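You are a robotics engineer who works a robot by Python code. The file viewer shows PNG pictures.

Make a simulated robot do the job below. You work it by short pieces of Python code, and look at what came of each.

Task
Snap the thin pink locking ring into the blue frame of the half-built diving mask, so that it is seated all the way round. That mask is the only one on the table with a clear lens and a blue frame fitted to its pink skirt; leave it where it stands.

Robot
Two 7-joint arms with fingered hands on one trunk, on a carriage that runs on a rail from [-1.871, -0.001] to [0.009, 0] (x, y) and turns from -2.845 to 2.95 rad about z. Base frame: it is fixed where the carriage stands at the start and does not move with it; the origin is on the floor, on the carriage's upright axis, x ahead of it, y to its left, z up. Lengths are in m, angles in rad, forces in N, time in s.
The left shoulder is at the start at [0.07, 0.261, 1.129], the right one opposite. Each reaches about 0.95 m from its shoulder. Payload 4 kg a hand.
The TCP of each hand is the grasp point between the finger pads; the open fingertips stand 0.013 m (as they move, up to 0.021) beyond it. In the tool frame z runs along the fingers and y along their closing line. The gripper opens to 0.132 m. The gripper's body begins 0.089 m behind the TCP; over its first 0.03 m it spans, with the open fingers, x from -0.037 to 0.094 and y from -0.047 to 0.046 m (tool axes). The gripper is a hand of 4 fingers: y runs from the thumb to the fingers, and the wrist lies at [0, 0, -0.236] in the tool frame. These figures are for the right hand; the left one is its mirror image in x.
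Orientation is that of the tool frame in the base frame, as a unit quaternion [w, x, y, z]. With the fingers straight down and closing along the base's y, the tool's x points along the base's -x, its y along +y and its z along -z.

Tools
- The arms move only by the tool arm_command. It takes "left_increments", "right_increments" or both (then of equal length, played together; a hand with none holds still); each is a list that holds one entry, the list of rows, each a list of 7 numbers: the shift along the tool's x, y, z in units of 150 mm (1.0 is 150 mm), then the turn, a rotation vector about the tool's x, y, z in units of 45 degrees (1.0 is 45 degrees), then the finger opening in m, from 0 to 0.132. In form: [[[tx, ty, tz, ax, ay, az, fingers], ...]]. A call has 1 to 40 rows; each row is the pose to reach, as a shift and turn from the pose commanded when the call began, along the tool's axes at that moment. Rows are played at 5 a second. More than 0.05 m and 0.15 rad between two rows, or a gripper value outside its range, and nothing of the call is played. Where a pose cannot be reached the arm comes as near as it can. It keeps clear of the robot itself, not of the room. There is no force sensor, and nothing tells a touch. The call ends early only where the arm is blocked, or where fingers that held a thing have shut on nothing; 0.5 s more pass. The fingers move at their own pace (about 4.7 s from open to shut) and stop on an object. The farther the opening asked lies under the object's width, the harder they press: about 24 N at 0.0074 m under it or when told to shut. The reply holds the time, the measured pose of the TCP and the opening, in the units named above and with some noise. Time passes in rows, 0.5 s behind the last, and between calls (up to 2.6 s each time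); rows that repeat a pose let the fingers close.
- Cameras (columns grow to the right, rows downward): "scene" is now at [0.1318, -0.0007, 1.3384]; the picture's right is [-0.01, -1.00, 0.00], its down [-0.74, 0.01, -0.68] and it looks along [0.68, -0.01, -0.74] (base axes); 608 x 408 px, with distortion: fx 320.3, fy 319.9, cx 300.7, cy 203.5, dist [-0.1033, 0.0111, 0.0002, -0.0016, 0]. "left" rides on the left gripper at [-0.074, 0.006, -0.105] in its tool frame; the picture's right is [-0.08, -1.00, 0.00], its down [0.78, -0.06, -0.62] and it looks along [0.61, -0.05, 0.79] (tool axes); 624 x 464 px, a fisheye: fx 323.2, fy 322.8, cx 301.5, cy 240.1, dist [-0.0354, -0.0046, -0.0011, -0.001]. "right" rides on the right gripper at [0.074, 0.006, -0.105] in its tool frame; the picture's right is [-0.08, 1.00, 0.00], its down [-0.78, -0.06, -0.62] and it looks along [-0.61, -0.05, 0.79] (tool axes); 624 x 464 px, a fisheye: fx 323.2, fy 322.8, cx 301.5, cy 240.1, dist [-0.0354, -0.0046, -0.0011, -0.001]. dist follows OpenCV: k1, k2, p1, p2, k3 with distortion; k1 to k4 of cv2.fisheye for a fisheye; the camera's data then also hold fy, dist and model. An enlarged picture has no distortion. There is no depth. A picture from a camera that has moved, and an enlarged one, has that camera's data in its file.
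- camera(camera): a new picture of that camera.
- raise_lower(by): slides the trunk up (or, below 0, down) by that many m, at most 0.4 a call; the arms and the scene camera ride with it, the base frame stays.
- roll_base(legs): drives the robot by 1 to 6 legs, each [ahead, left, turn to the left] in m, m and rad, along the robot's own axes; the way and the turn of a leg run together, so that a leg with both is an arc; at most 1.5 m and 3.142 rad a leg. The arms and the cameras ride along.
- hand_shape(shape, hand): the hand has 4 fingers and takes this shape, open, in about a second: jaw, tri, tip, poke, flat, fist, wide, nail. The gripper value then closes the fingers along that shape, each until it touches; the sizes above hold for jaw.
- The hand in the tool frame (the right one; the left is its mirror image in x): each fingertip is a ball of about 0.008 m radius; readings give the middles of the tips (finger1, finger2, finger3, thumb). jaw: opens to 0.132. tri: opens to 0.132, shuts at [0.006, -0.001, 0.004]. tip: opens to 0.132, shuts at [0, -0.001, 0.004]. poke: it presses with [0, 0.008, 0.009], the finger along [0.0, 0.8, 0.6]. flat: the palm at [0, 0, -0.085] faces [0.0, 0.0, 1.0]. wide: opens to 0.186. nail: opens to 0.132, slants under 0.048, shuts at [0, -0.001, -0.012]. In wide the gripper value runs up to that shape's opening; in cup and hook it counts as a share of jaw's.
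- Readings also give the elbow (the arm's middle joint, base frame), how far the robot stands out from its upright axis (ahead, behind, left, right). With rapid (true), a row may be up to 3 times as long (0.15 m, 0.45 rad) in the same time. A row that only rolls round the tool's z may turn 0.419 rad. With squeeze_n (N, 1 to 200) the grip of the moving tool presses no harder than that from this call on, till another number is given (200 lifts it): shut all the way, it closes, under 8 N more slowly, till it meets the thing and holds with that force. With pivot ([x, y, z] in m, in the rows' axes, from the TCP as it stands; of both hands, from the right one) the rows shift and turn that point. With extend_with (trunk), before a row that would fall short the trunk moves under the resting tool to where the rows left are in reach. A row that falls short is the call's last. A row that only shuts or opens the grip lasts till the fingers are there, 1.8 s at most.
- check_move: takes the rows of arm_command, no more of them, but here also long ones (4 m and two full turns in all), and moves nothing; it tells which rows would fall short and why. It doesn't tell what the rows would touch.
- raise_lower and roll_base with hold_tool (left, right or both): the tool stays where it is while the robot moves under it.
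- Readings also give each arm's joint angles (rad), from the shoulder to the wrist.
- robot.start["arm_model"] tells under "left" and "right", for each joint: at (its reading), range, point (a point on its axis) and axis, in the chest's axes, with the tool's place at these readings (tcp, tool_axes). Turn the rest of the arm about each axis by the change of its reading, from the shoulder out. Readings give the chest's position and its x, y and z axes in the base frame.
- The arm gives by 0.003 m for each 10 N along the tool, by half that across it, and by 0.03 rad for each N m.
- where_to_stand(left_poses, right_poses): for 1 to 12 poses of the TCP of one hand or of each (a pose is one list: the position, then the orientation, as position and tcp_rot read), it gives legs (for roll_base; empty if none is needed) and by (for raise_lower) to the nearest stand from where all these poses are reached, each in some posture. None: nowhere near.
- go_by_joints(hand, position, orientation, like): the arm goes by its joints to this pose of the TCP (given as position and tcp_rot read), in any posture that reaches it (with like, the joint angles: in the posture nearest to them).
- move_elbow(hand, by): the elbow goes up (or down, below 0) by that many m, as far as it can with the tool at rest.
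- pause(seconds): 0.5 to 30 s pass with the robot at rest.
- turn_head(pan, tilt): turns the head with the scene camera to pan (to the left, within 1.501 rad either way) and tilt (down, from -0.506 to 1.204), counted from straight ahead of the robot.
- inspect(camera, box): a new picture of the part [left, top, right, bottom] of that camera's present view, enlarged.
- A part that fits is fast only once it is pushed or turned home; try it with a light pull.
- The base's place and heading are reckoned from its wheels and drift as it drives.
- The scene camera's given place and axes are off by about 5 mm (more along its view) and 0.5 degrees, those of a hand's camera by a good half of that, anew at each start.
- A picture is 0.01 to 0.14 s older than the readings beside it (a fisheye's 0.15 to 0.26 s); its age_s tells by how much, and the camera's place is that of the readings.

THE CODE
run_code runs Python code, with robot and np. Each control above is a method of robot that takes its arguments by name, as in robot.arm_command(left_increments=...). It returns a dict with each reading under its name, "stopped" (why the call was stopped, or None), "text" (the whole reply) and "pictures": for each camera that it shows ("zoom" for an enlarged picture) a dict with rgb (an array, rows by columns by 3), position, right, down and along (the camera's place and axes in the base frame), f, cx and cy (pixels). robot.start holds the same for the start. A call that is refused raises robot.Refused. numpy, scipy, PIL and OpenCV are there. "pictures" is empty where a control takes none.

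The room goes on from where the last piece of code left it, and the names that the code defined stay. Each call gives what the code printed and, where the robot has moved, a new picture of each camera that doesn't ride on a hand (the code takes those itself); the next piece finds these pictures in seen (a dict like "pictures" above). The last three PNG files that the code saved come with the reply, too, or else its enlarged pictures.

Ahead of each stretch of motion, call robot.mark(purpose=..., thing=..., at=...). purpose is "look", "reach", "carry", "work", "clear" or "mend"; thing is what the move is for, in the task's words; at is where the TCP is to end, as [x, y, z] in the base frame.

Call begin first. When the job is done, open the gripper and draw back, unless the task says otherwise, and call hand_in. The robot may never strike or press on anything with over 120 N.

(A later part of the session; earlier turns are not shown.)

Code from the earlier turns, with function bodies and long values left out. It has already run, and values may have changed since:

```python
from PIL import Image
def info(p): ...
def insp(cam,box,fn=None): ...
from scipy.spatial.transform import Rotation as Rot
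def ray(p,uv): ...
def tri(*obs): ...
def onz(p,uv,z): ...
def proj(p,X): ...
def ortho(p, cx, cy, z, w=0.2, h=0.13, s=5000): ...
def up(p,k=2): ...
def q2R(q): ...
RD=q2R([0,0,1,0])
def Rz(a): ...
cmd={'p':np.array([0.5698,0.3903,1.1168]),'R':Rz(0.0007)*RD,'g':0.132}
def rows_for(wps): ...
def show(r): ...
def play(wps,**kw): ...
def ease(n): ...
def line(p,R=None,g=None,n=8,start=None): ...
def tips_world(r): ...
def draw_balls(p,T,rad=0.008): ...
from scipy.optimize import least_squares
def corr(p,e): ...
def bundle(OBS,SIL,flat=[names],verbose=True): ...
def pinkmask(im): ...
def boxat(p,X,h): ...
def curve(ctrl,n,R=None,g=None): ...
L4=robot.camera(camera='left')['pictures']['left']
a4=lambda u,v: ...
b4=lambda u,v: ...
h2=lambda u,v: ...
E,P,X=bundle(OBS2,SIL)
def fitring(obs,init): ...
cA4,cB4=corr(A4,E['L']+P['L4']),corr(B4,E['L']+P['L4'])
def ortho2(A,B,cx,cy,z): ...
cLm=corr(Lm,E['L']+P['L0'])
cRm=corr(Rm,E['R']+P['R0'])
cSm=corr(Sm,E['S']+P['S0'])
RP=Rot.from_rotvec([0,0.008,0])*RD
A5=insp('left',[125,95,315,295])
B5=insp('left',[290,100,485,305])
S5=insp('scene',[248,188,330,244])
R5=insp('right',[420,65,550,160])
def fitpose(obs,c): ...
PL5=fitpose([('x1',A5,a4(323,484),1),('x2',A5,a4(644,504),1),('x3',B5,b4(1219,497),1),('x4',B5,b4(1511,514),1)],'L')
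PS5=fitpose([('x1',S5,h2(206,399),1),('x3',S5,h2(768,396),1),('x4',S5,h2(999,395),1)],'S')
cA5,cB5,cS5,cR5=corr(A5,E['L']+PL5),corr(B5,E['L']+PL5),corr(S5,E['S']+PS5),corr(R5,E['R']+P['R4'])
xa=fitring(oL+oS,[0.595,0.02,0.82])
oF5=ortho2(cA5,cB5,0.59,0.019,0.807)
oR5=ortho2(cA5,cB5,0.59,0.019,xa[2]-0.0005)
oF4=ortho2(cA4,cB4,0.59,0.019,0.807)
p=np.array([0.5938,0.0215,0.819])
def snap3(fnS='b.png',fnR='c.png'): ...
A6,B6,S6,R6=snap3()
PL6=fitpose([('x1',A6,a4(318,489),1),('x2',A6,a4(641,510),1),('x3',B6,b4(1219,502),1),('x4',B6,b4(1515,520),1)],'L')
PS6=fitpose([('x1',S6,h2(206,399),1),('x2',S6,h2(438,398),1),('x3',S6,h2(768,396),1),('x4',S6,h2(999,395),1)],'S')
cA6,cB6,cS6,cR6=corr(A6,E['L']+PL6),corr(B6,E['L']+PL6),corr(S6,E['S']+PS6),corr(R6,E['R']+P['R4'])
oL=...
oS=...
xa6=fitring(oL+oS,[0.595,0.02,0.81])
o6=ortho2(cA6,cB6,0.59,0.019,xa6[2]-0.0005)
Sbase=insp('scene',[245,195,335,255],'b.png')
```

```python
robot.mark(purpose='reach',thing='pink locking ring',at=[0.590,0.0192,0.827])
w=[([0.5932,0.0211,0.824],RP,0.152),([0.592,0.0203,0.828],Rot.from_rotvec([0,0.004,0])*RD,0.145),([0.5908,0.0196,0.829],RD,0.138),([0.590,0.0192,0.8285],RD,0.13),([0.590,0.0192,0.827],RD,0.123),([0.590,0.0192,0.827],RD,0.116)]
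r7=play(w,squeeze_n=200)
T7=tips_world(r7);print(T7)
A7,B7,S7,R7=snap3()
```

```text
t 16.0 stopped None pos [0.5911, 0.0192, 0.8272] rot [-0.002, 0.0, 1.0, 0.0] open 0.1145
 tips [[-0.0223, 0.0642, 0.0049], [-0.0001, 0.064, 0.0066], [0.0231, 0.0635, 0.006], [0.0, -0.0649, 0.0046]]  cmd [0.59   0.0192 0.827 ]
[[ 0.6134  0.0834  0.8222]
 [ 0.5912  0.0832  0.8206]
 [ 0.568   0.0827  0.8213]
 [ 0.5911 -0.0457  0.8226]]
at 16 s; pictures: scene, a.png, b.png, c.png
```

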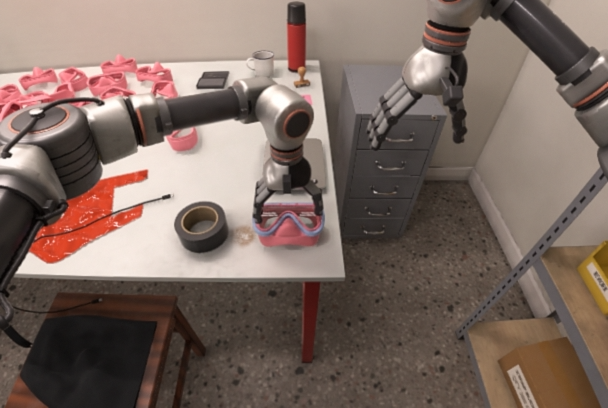

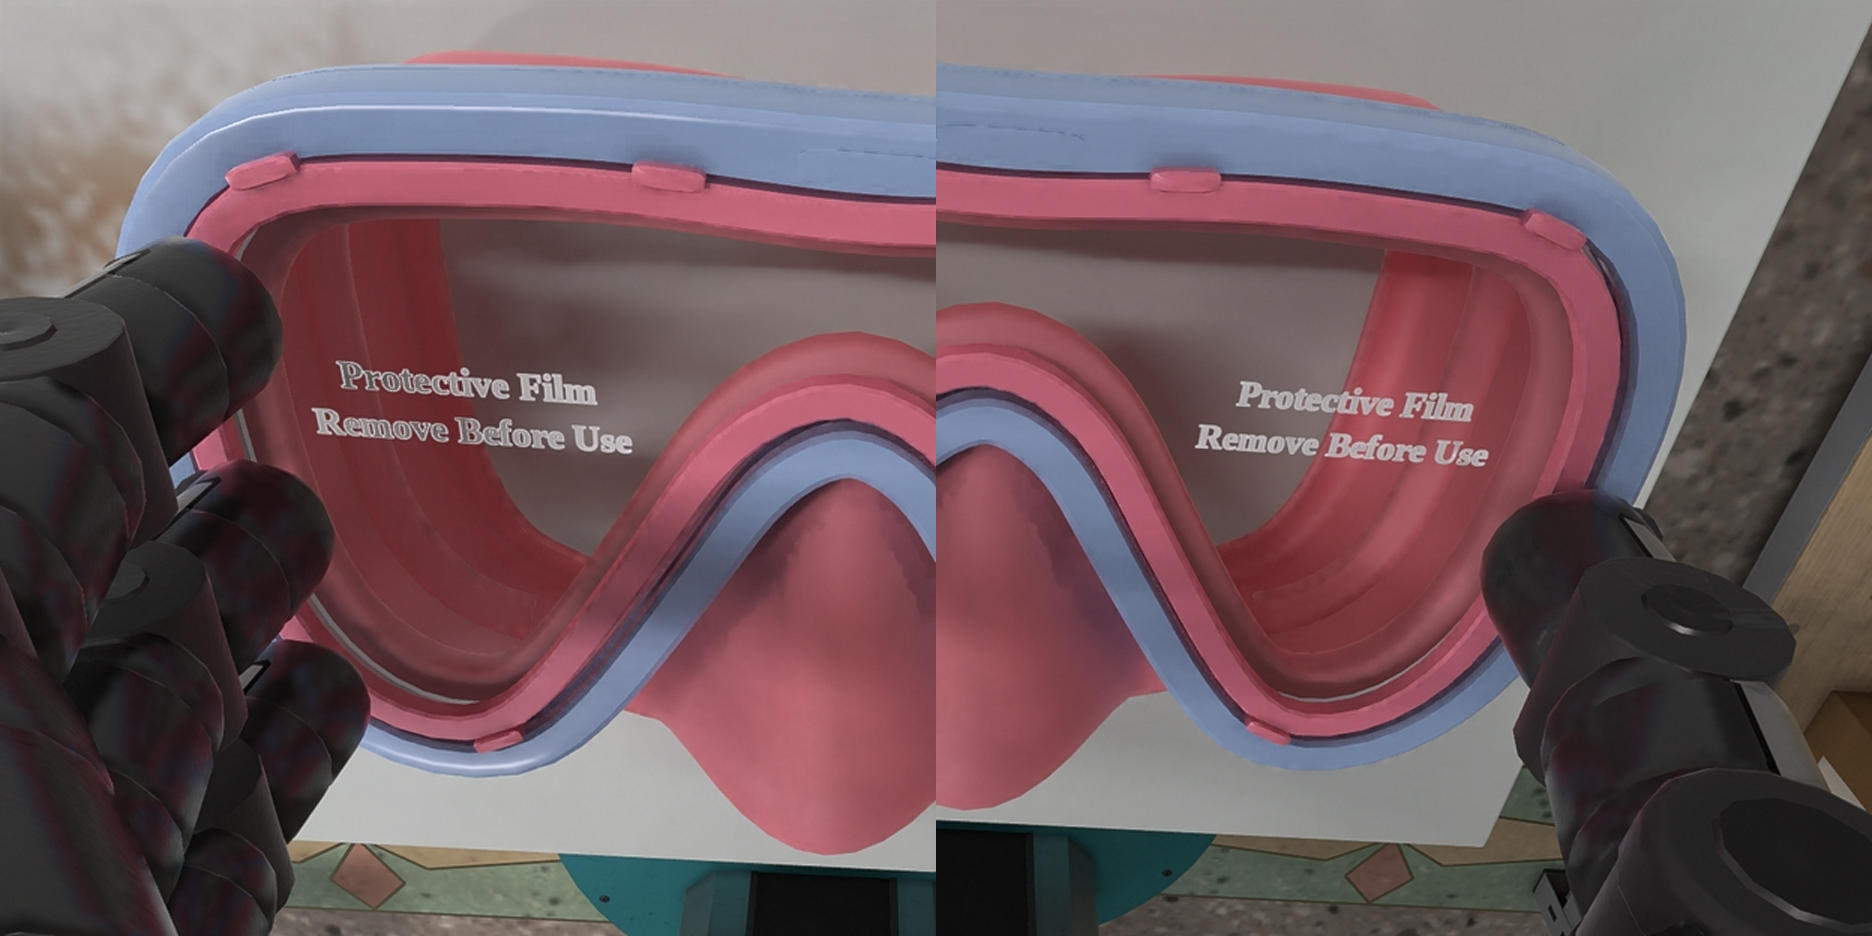

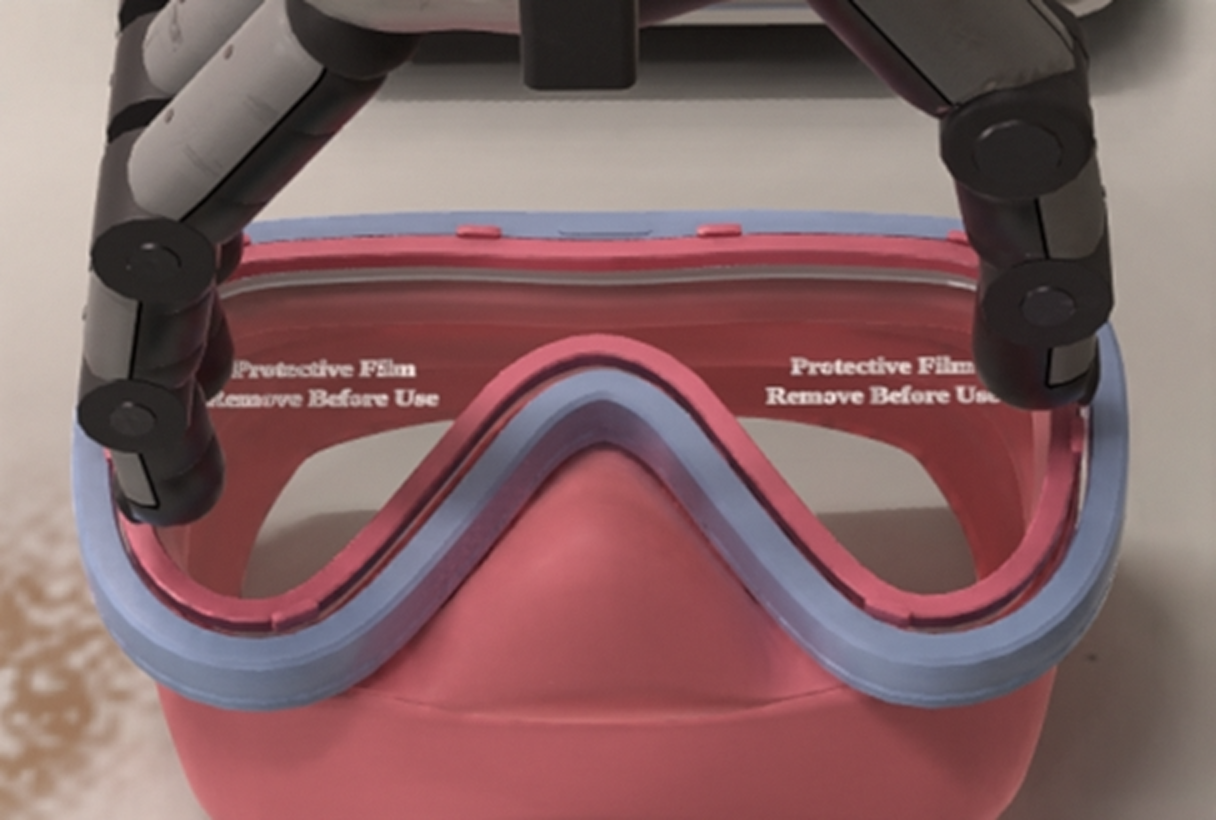

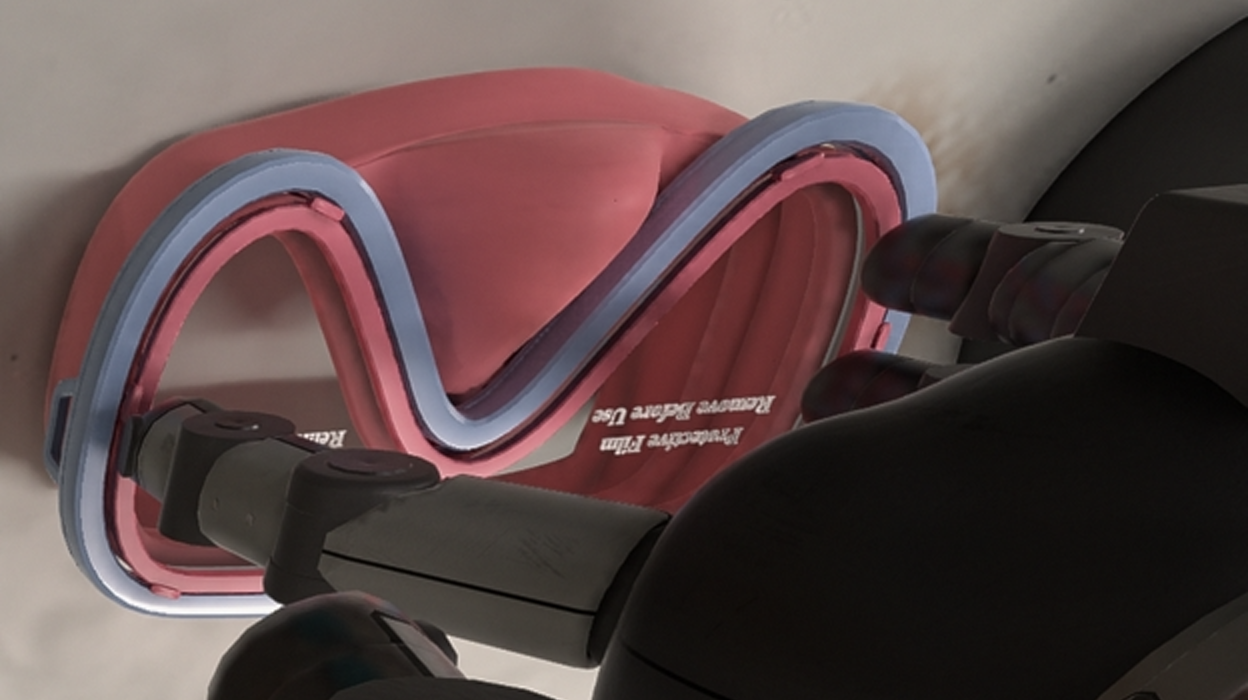

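```python
PL7=fitpose([('x1',A7,a4(316,421),1),('x2',A7,a4(631,443),1),('x3',B7,b4(1200,437),1),('x4',B7,b4(1487,456),1)],'L')
cA7,cB7,cS7,cR7=corr(A7,E['L']+PL7),corr(B7,E['L']+PL7),corr(S7,E['S']+PS6),corr(R7,E['R']+P['R4'])
def fitball(obs,init,r0):
    def res(x):
        o=[]
        for p,uvs in obs:
            for uv in uvs:
                a,d=ray(p,uv);o.append((np.linalg.norm(np.cross(x[:3]-a,d))-x[3])/0.0003)
        return o+[(x[3]-r0)/0.0003]
    s=least_squares(res,np.r_[init,r0],x_scale=0.001);print(s.x,2*s.cost,'vs reading',s.x[:3]-init);return s.x
fitball([(cA7,[a4(*x) for x in [(300,640),(335,648),(360,675),(370,710)]]),(cS7,[h2(*x) for x in [(224,480),(215,508),(195,521),(165,526),(135,521)]]),(cR7,[h2(u,v+380) for u,v in [(900,222),(872,243),(861,275),(868,298),(895,310)]])],T7[2],0.008)
fitball([(cB7,[b4(*x) for x in [(1481,580),(1488,542),(1520,507),(1560,492),(1600,491)]]),(cS7,[h2(*x) for x in [(974,365),(985,392),(1010,405),(1040,410),(1075,404)]])],T7[3],0.009)
print(info(S7),info(S6))
```

```text
pose L [ 0.0008 -0.0005 -0.0012  0.0004  0.0005  0.0002] 4.498448145497802
[0.5659 0.0816 0.8207 0.0081] 8.475580178546727 vs reading [-0.002  -0.0011 -0.0006]
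[ 0.5892 -0.0467  0.8207  0.0095] 21.985316419427384 vs reading [-0.0019 -0.001  -0.0019]
{'position': [0.1318, -0.0008, 1.337], 'right': [-0.0086, -1.0, 0.0], 'down': [-0.7354, 0.0063, -0.6776], 'along': [0.6776, -0.0058, -0.7354], 'f': 2328.5, 'cx': 389.0, 'cy': 113.2, 'age_s': 0.071} {'position': [0.1318, -0.0007, 1.337], 'right': [-0.0085, -1.0, 0.0], 'down': [-0.7354, 0.0063, -0.6776], 'along': [0.6776, -0.0058, -0.7354], 'f': 2328.5, 'cx': 389.0, 'cy': 113.2, 'age_s': 0.088}
at 16 s; pictures: none, as the robot has not moved
```

```python
robot.mark(purpose='work',thing='pink locking ring',at=[0.591,0.020,0.812])
w=[([0.5906,0.0197,0.8255],RD,0.120)]+[([0.591,0.020,z],RD,0.120) for z in (0.8235,0.821,0.8185,0.816,0.8138,0.812)]
r8=play(w)
T8=tips_world(r8);print(T8)
A8,B8,S8,R8=snap3()
```

```text
t 17.8 stopped None pos [0.5908, 0.0189, 0.8195] rot [0.001, 0.0, 1.0, 0.002] open 0.1204
 tips [[-0.0225, 0.0687, 0.0047], [-0.0001, 0.0684, 0.0041], [0.0232, 0.0684, 0.0051], [0.0002, -0.071, 0.0026]]  cmd [0.591 0.02  0.812]
[[ 0.6133  0.0876  0.8151]
 [ 0.5909  0.0873  0.8157]
 [ 0.5676  0.0873  0.8146]
 [ 0.5906 -0.0521  0.8166]]
at 18 s; pictures: scene, a.png, b.png, c.png
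```

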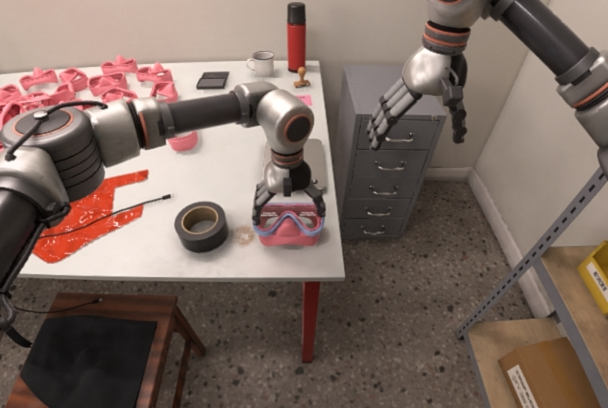

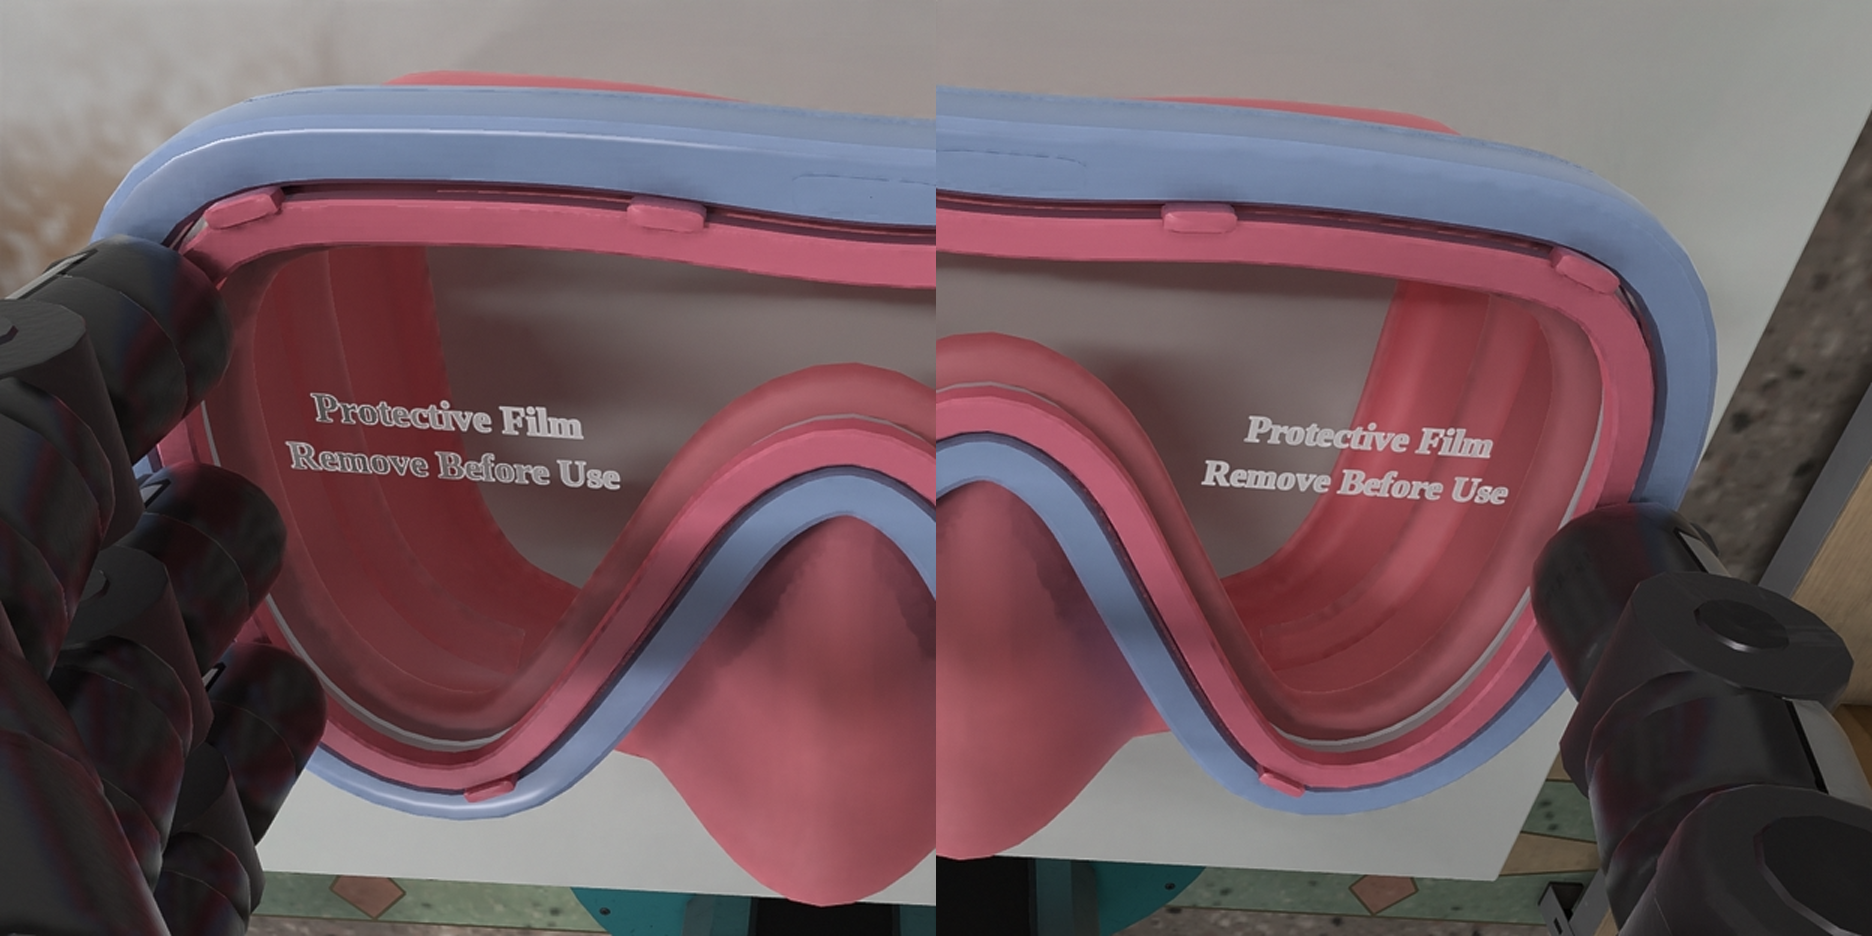

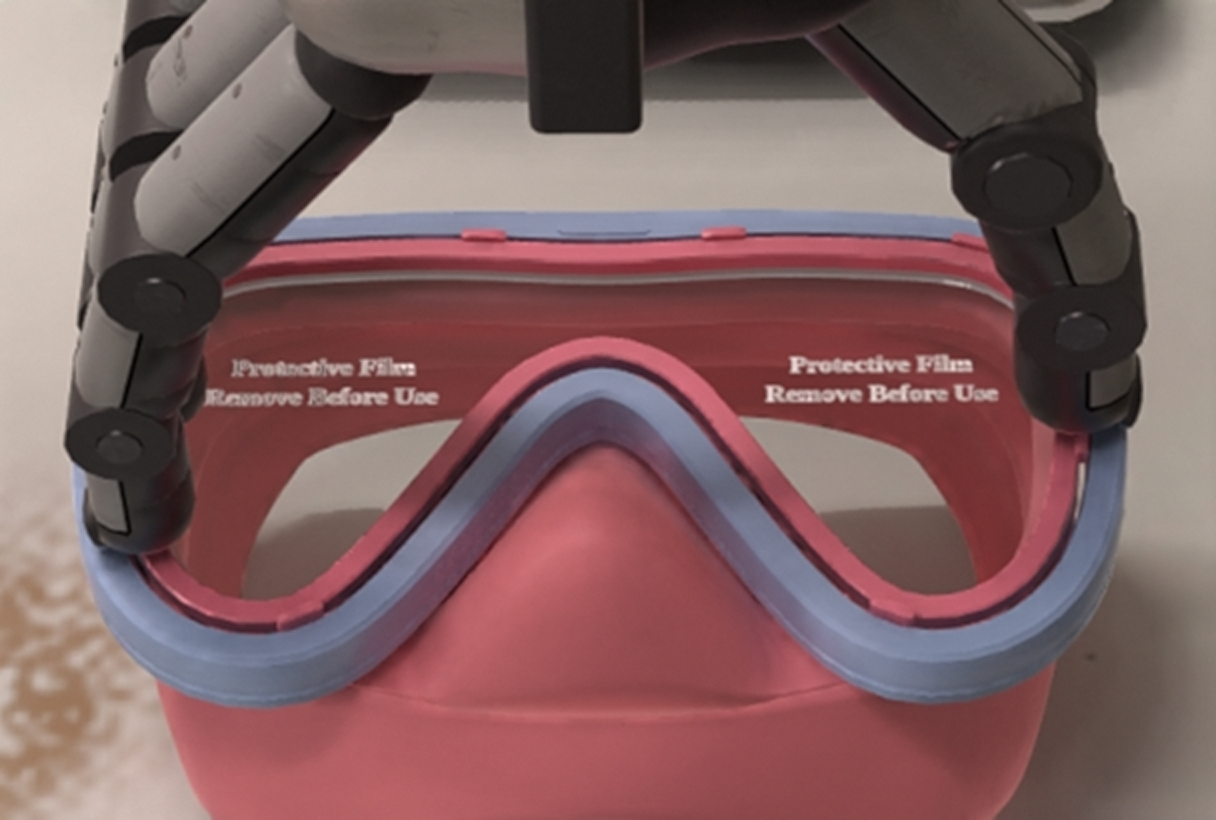

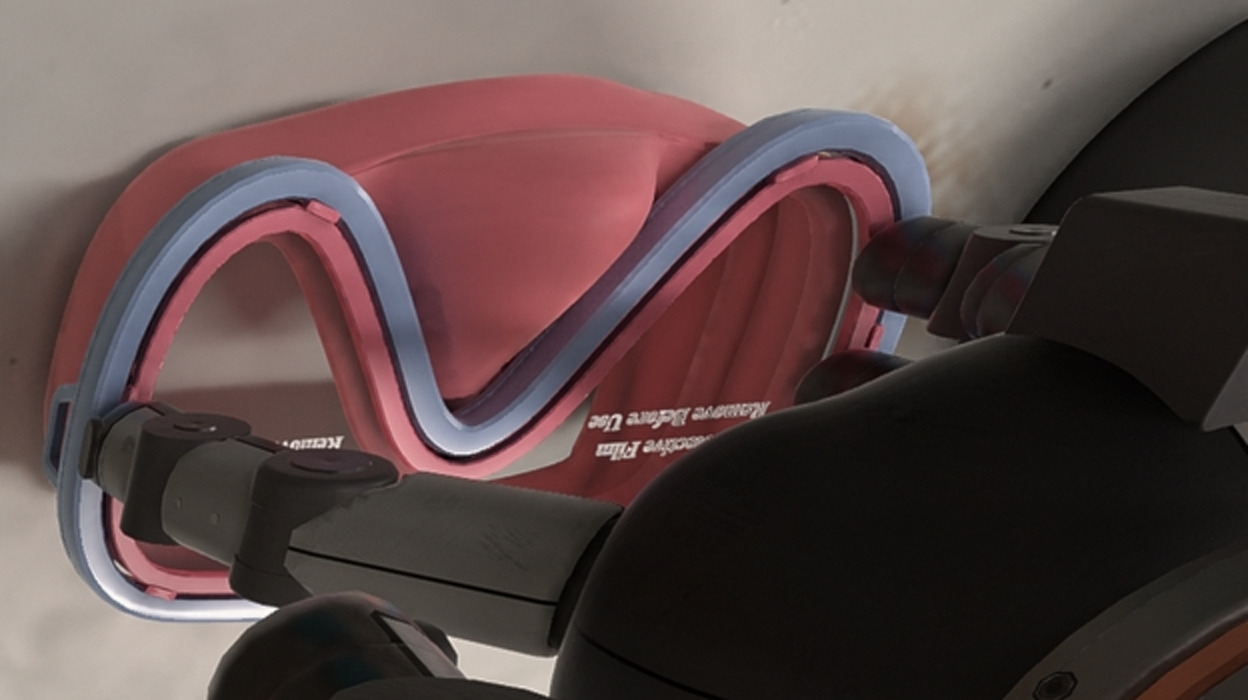

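```python
PL8=fitpose([('x1',A8,a4(290,456),1),('x2',A8,a4(618,478),1),('x3',B8,b4(1206,473),1),('x4',B8,b4(1506,493),1)],'L')
PS8=fitpose([('x1',S8,h2(205,397),1),('x2',S8,h2(437,397),1),('x3',S8,h2(767,394),1),('x4',S8,h2(998,393),1)],'S')
PR8=fitpose([('x1',R8,h2(768,790),1),('x2',R8,h2(589,801),1),('x3',R8,h2(341,823),1)],'R')
cA8,cB8,cS8,cR8=corr(A8,E['L']+PL8),corr(B8,E['L']+PL8),corr(S8,E['S']+PS8),corr(R8,E['R']+PR8)
oL=[('T1',cA8,a4(243,208),2),('T2',cA8,a4(666,214),2),('BL',cA8,a4(489,790),2),('T3',cB8,b4(1199,217),2),('T4',cB8,b4(1584,270),2),('BR',cB8,b4(1281,783),2)]
oS=[('T2',cS8,h2(483,235),1.5),('T3',cS8,h2(724,234),1.5),('BL',cS8,h2(299,616),1.5),('BR',cS8,h2(893,611),1.5),('BR',cR8,h2(323,593),1.5),('T4',cR8,h2(159,974),1.5),('BL',cR8,h2(796,550),2)]
xl8=fitring(oL,[0.595,0.02,0.81]);xa8=fitring(oL+oS,[0.595,0.02,0.81])
o8=ortho2(cA8,cB8,0.59,0.019,0.807);Image.fromarray(o8).save('a.png')
print(r8['text'])
```

```text
pose L [ 0.0003 -0.0006  0.0004  0.0002  0.0001  0.0001] 1.3780110896499298
pose S [ 0.0001  0.0003  0.0003 -0.0007  0.0004 -0.    ] 1.6976617552648199
pose R [ 0.0005  0.0003 -0.0001 -0.0003  0.0006  0.0004] 2.1142593801764127
ring [ 0.5944  0.0192  0.8071 -0.0043 -0.0072 -0.0001] cost 1.2127678953907817 12 sd [0.0002 0.0002 0.0003 0.0078 0.007  0.0032]
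ring [ 0.5947  0.0192  0.8075 -0.0031 -0.0073 -0.0003] cost 8.657927621190225 26 sd [0.0001 0.0001 0.0002 0.005  0.0054 0.0022]
time_s: 17.8
left_position: [0.5908, 0.0189, 0.8195]
left_tcp_rot: [0.001, 0.0, 1.0, 0.002]
left_opening: 0.1204
left_shape: wide
left_fingertips: [[-0.0225, 0.0687, 0.0047], [-0.0001, 0.0684, 0.0041], [0.0232, 0.0684, 0.0051], [0.0002, -0.071, 0.0026]]
left_joint angles: [1.52, 0.213, -1.705, 1.201, -1.567, 1.419, -0.579]
left_elbow: [0.4391, 0.3103, 1.1047]
right_position: [0.5695, -0.2019, 1.0367]
right_tcp_rot: [0.001, 0.0, 1.0, -0.001]
right_opening: 0.1316
right_shape: jaw
right_fingertips: [[0.0229, 0.0735, 0.0054], [-0.0003, 0.0744, 0.005], [-0.0231, 0.0739, 0.0047], [0.0004, -0.075, 0.0045]]
right_joint angles: [1.548, 0.595, -1.112, 1.454, -1.648, 2.011, 2.407]
right_elbow: [0.3927, -0.4486, 1.1324]
left joints allow a turn about the tool's z of: [2.269, -3.491]
trunk travel left (down, up): [-0.607, 0.333]
robot x, y, heading: [-0.0006, -0.0026, -0.005]
stands out: [0.693, 2.081, 0.385, 0.53]
chest position: [-0.0013, -0.0015, 1.1273]
chest axes: [[1.0, 0.0, 0.0014], [0.0, 1.0, 0.0002], [-0.0014, -0.0002, 1.0]]
head pan, tilt: [-0.009, 0.826]
at 18 s; pictures: a.png
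```

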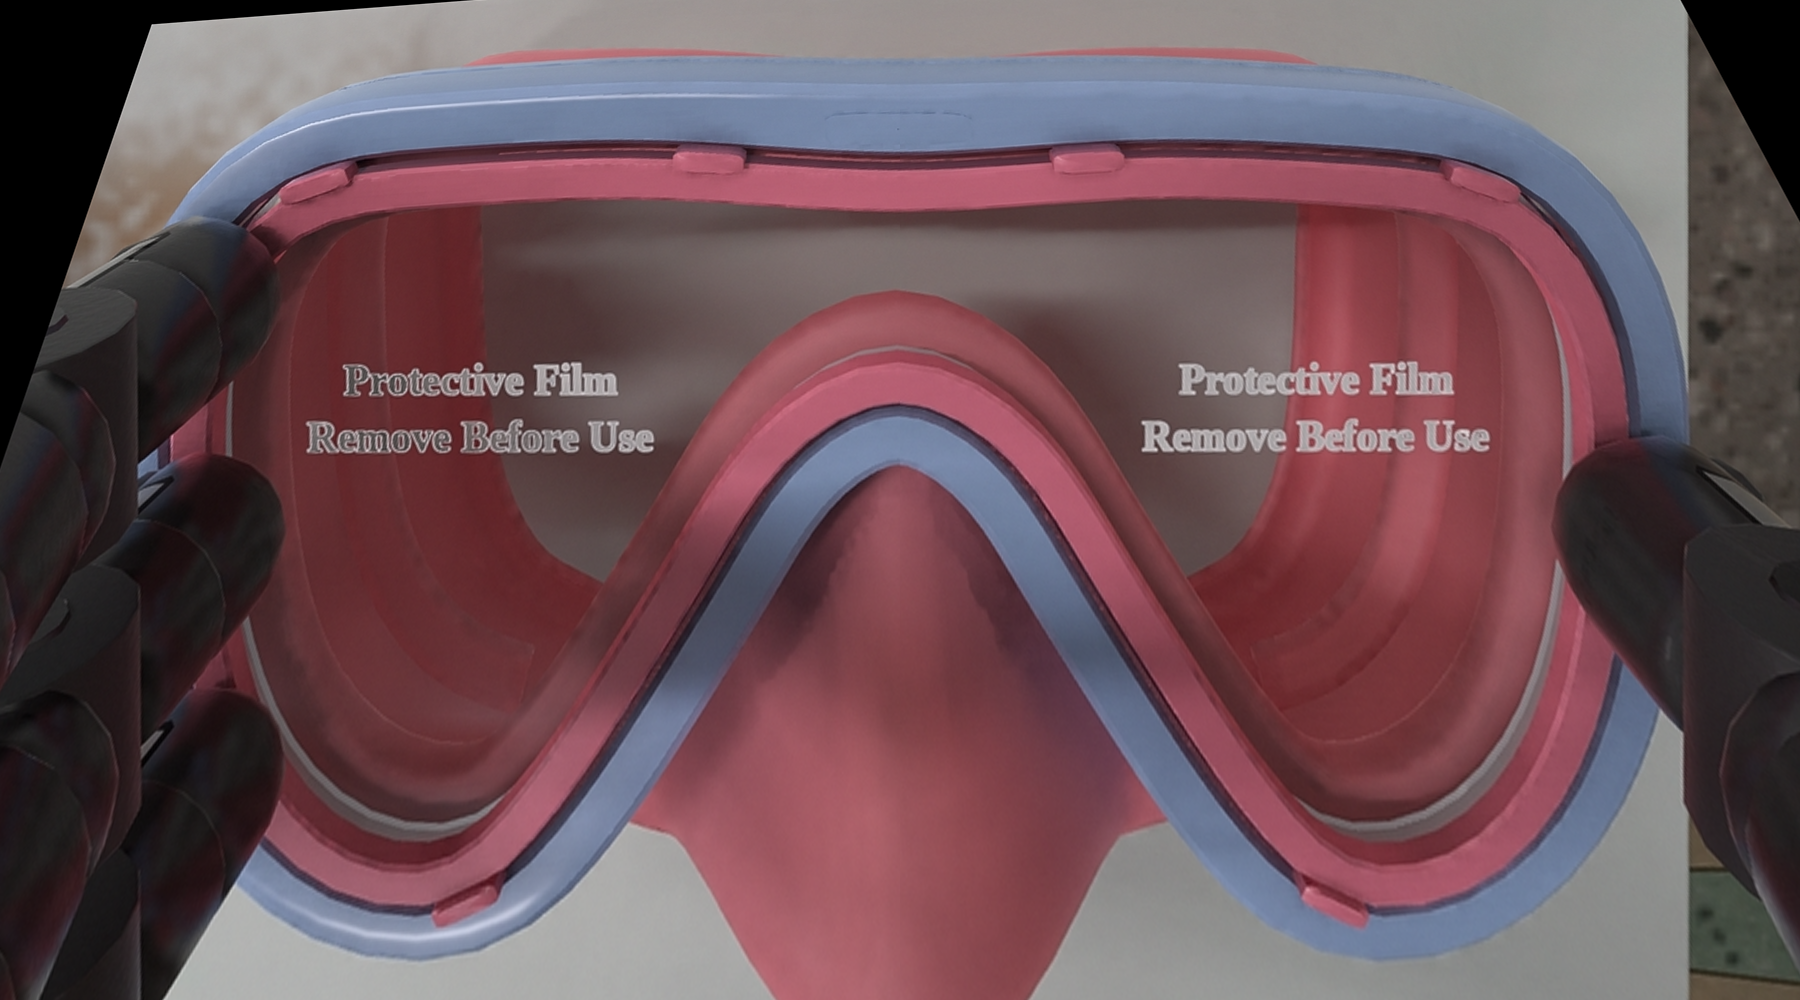

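```python
PT={'T1':(0.6182,0.0755),'T2':(0.6201,0.0381),'T3':(0.6201,0.0001),'T4':(0.6182,-0.0374),'TL':(0.5823,0.0875),'TR':(0.5823,-0.0492),'BL':(0.5538,0.0643),'BR':(0.5538,-0.0262)}
OFF=np.array([0.0009,0.0008])
def pair(f,t):
    f,t=np.array(PT[f]),np.array(PT[t]);d=f-t;s=np.linalg.norm(d);yaw=np.arctan2(-d[0],d[1])
    return (f+t)/2+0.0008*d/s+OFF,Rz(yaw)*RD,s,yaw
for a in (('T1','BR'),('T2','TR'),('TL','T3'),('BL','T4')): c,R_,s,yaw=pair(*a);print(a,c,s,yaw)
chk=[(np.r_[pair(*a)[0],0.81],pair(*a)[1],0.1) for a in (('T1','BR'),('T2','TR'),('TL','T3'),('BL','T4'))]
print(robot.check_move(left_increments=[rows_for(chk)])['text'])
cA,RA,sA,yA=pair('T1','BR')
robot.mark(purpose='reach',thing='pink locking ring',at=[*map(float,cA),0.829])
p0=cmd['p'][:2].copy()
w=[(np.r_[p0,0.818],RD,0.12),(np.r_[p0,0.826],RD,0.12)]
for s,z in zip((0.1,0.33,0.58,0.83,1.0),(0.831,0.834,0.835,0.835,0.834)): w.append((np.r_[p0+(cA-p0)*s,z],Rz(yA*s)*RD,0.12))
r9=play(w)
r=robot.hand_shape(shape='tip',hand='left');show(r);cmd['g']=0.132
gA=sA-0.017
r10=play([(np.r_[cA,z],RA,g) for z,g in zip((0.833,0.832,0.831,0.830,0.829),np.linspace(0.124,gA,4).tolist()+[gA])])
T10=tips_world(r10);print(T10)
L10=robot.camera(camera='left')['pictures']['left'];Image.fromarray(up(L10,2)).save('a.png')
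S10=insp('scene',[248,188,330,244]);R10=insp('right',[420,65,550,160])
Image.fromarray(up(S10,2)).save('b.png');Image.fromarray(up(R10,2)[380:1080]).save('c.png')
```

```text
('T1', 'BR') [0.5873 0.0261] 0.12037545430859234 -0.5644992116628814
('T2', 'TR') [ 0.6024 -0.004 ] 0.09513217121457912 -0.40861847710714827
('TL', 'T3') [0.6018 0.0453] 0.09522394656807706 0.4082012060840157
('BL', 'T4') [0.5865 0.0149] 0.12037545430859234 0.5644992116628814
every row is in reach
left fingertips at the last pose, as now bent (base frame): [[0.569, 0.085, 0.805], [0.55, 0.072, 0.805], [0.53, 0.061, 0.805], [0.625, -0.045, 0.807]]
t 19.6 stopped None pos [0.5884, 0.0258, 0.8354] rot [0.002, 0.277, 0.961, 0.001] open 0.1208
 tips [[-0.0224, 0.0685, 0.0047], [0.0006, 0.0675, 0.0066], [0.0233, 0.0682, 0.0067], [-0.0002, -0.0691, 0.0043]]  cmd [0.5873 0.0261 0.834 ]
t 20.5 stopped None pos [0.5884, 0.0258, 0.8354] rot [0.002, 0.275, 0.961, 0.002] open 0.132
 tips [[-0.023, 0.0991, -0.0096], [0.0001, 0.0743, 0.0051], [0.0223, 0.0992, -0.0092], [-0.0002, -0.0762, 0.0034]]  cmd [0.5873 0.0261 0.834 ]
t 22.8 stopped None pos [0.588, 0.0265, 0.8288] rot [0.001, 0.275, 0.961, 0.002] open 0.1019
 tips [[-0.023, 0.1034, -0.0123], [-0.0006, 0.059, 0.0062], [0.023, 0.1031, -0.013], [-0.0004, -0.0608, 0.0042]]  cmd [0.5873 0.0261 0.829 ]
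[[ 0.6622  0.102   0.8416]
 [ 0.6197  0.0763  0.8229]
 [ 0.623   0.1261  0.8422]
 [ 0.5562 -0.0253  0.8243]]
at 23 s; pictures: scene, a.png, b.png, c.png
```

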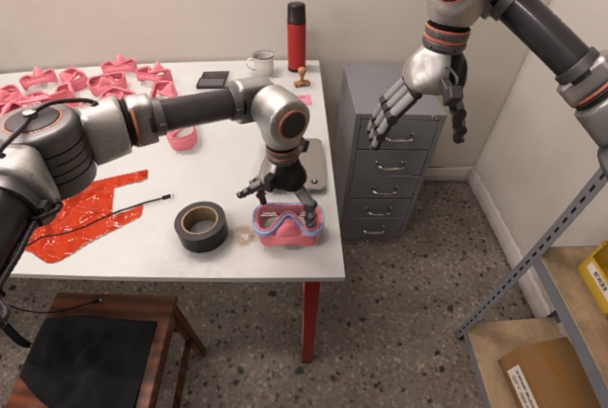

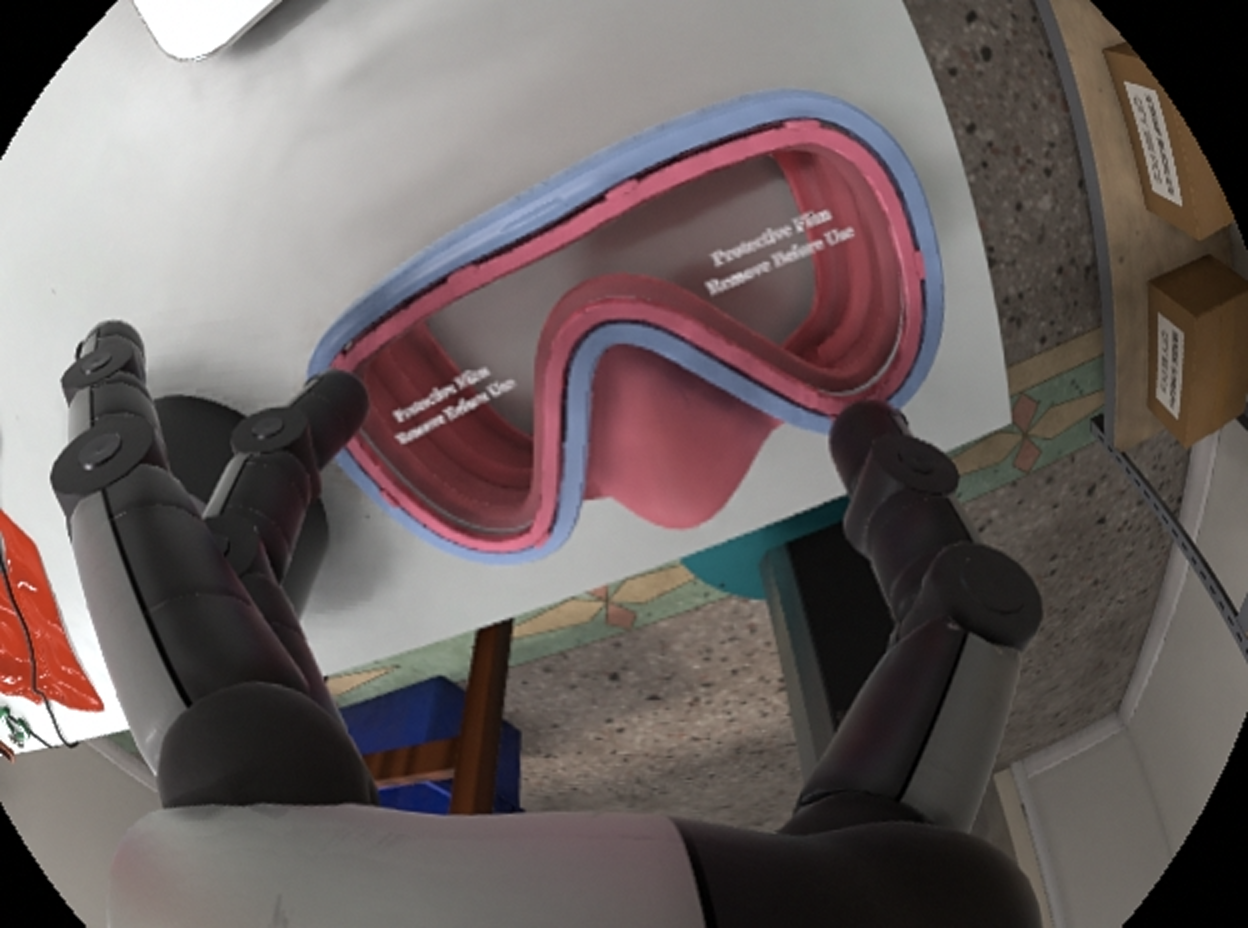

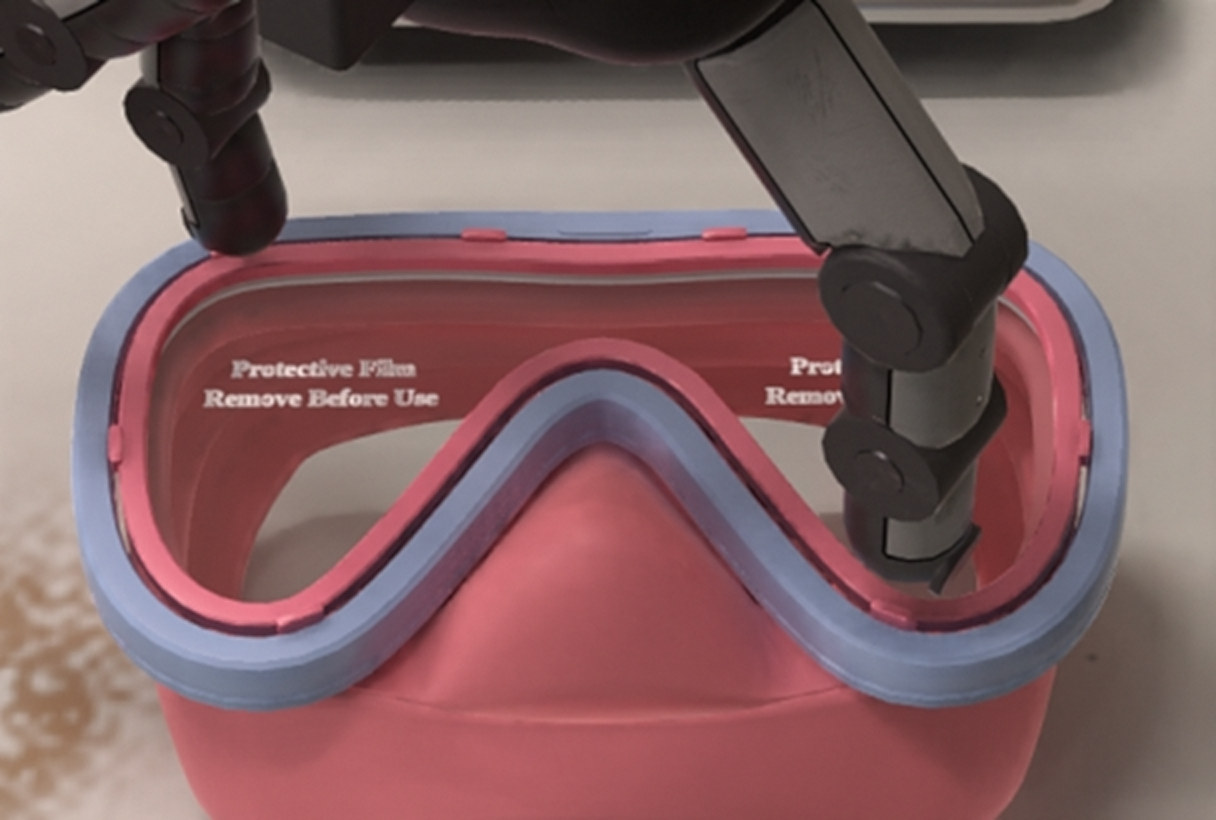

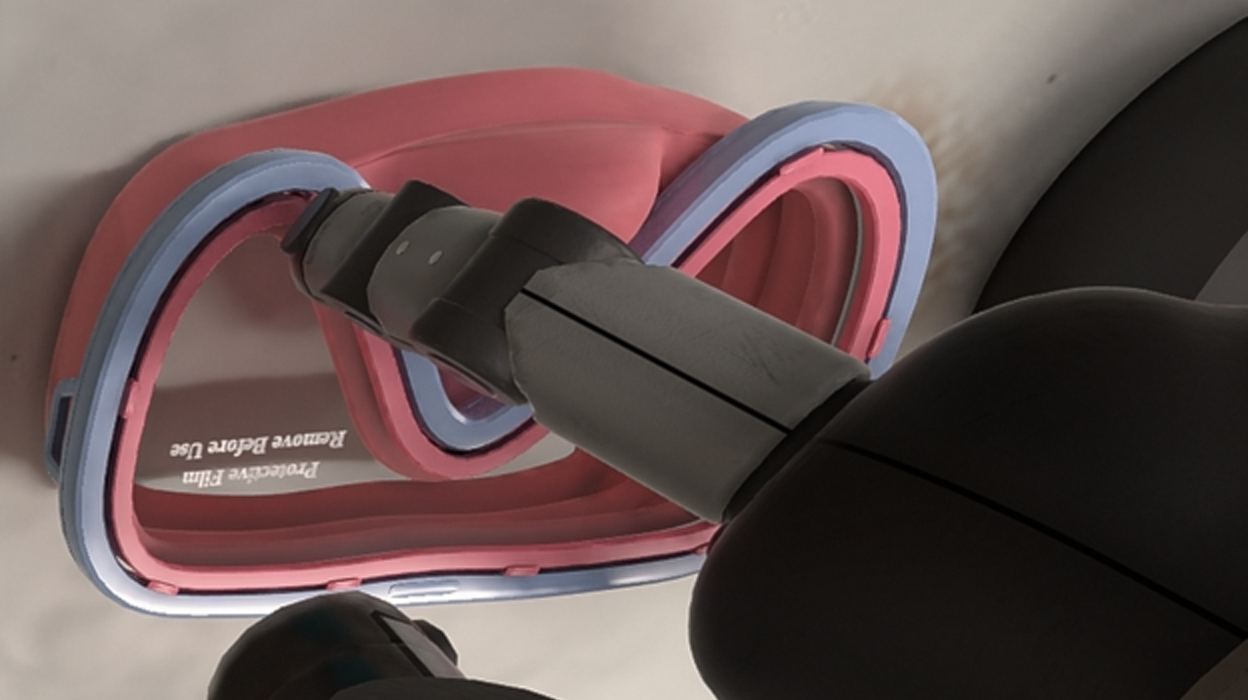

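```python
PL10=fitpose([('x1',L10,h2(398,439),0.7),('x2',L10,h2(515,380),0.7),('x3',L10,h2(708,289),0.7),('x4',L10,h2(853,231),0.7)],'L')
cL10=corr(L10,E['L']+PL10);cS10=corr(S10,E['S']+PS6)
fitball([(cL10,[h2(*x) for x in [(330,370),(350,373),(364,386),(368,405)]]),(cS10,[h2(*x) for x in [(288,205),(283,230),(266,249),(238,256),(210,249)]])],T10[1],0.008)
fitball([(cL10,[h2(*x) for x in [(829,440),(834,418),(850,405),(870,401),(886,404)]]),(cS10,[h2(*x) for x in [(844,530),(853,558),(875,575),(903,585)]])],T10[3],0.009)
print(PT['T1'],PT['BR'])
```

```text
pose L [ 0.0012 -0.0001 -0.0014  0.0001  0.0008 -0.0006] 13.94792717569076
[0.6173 0.0749 0.8228 0.0078] 2.1373115883090477 vs reading [-0.0025 -0.0014 -0.    ]
[ 0.5542 -0.0258  0.8232  0.0091] 2.6407417334577903 vs reading [-0.002  -0.0005 -0.0012]
(0.6182, 0.0755) (0.5538, -0.0262)
at 23 s; pictures: none, as the robot has not moved
```

```python
cA2=cA+[0.0003,0.0002]
robot.mark(purpose='work',thing='pink locking ring',at=[*map(float,cA2),0.809])
r11=play([(np.r_[cA2,z],RA,gA) for z in (0.826,0.822,0.8185,0.815,0.8115,0.809)])
print(tips_world(r11))
def snap():
    L=robot.camera(camera='left')['pictures']['left'];Image.fromarray(up(L,2)).save('a.png')
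    S=insp('scene',[248,188,330,244]);R=insp('right',[420,65,550,160])
    Image.fromarray(up(S,2)).save('b.png');Image.fromarray(up(R,2)[380:1080]).save('c.png');return L,S,R
L11,S11,R11=snap()
```

```text
t 24.5 stopped None pos [0.5875, 0.0243, 0.8203] rot [0.003, 0.279, 0.96, 0.0] open 0.1036
 tips [[-0.0232, 0.102, -0.012], [-0.0004, 0.0616, 0.0042], [0.0235, 0.1036, -0.0117], [0.0006, -0.0617, 0.0029]]  cmd [0.5876 0.0263 0.809 ]
[[ 0.6617  0.098   0.8326]
 [ 0.6209  0.0761  0.8162]
 [ 0.6231  0.1244  0.832 ]
 [ 0.5539 -0.0275  0.8173]]
at 24 s; pictures: scene, a.png, b.png, c.png
```

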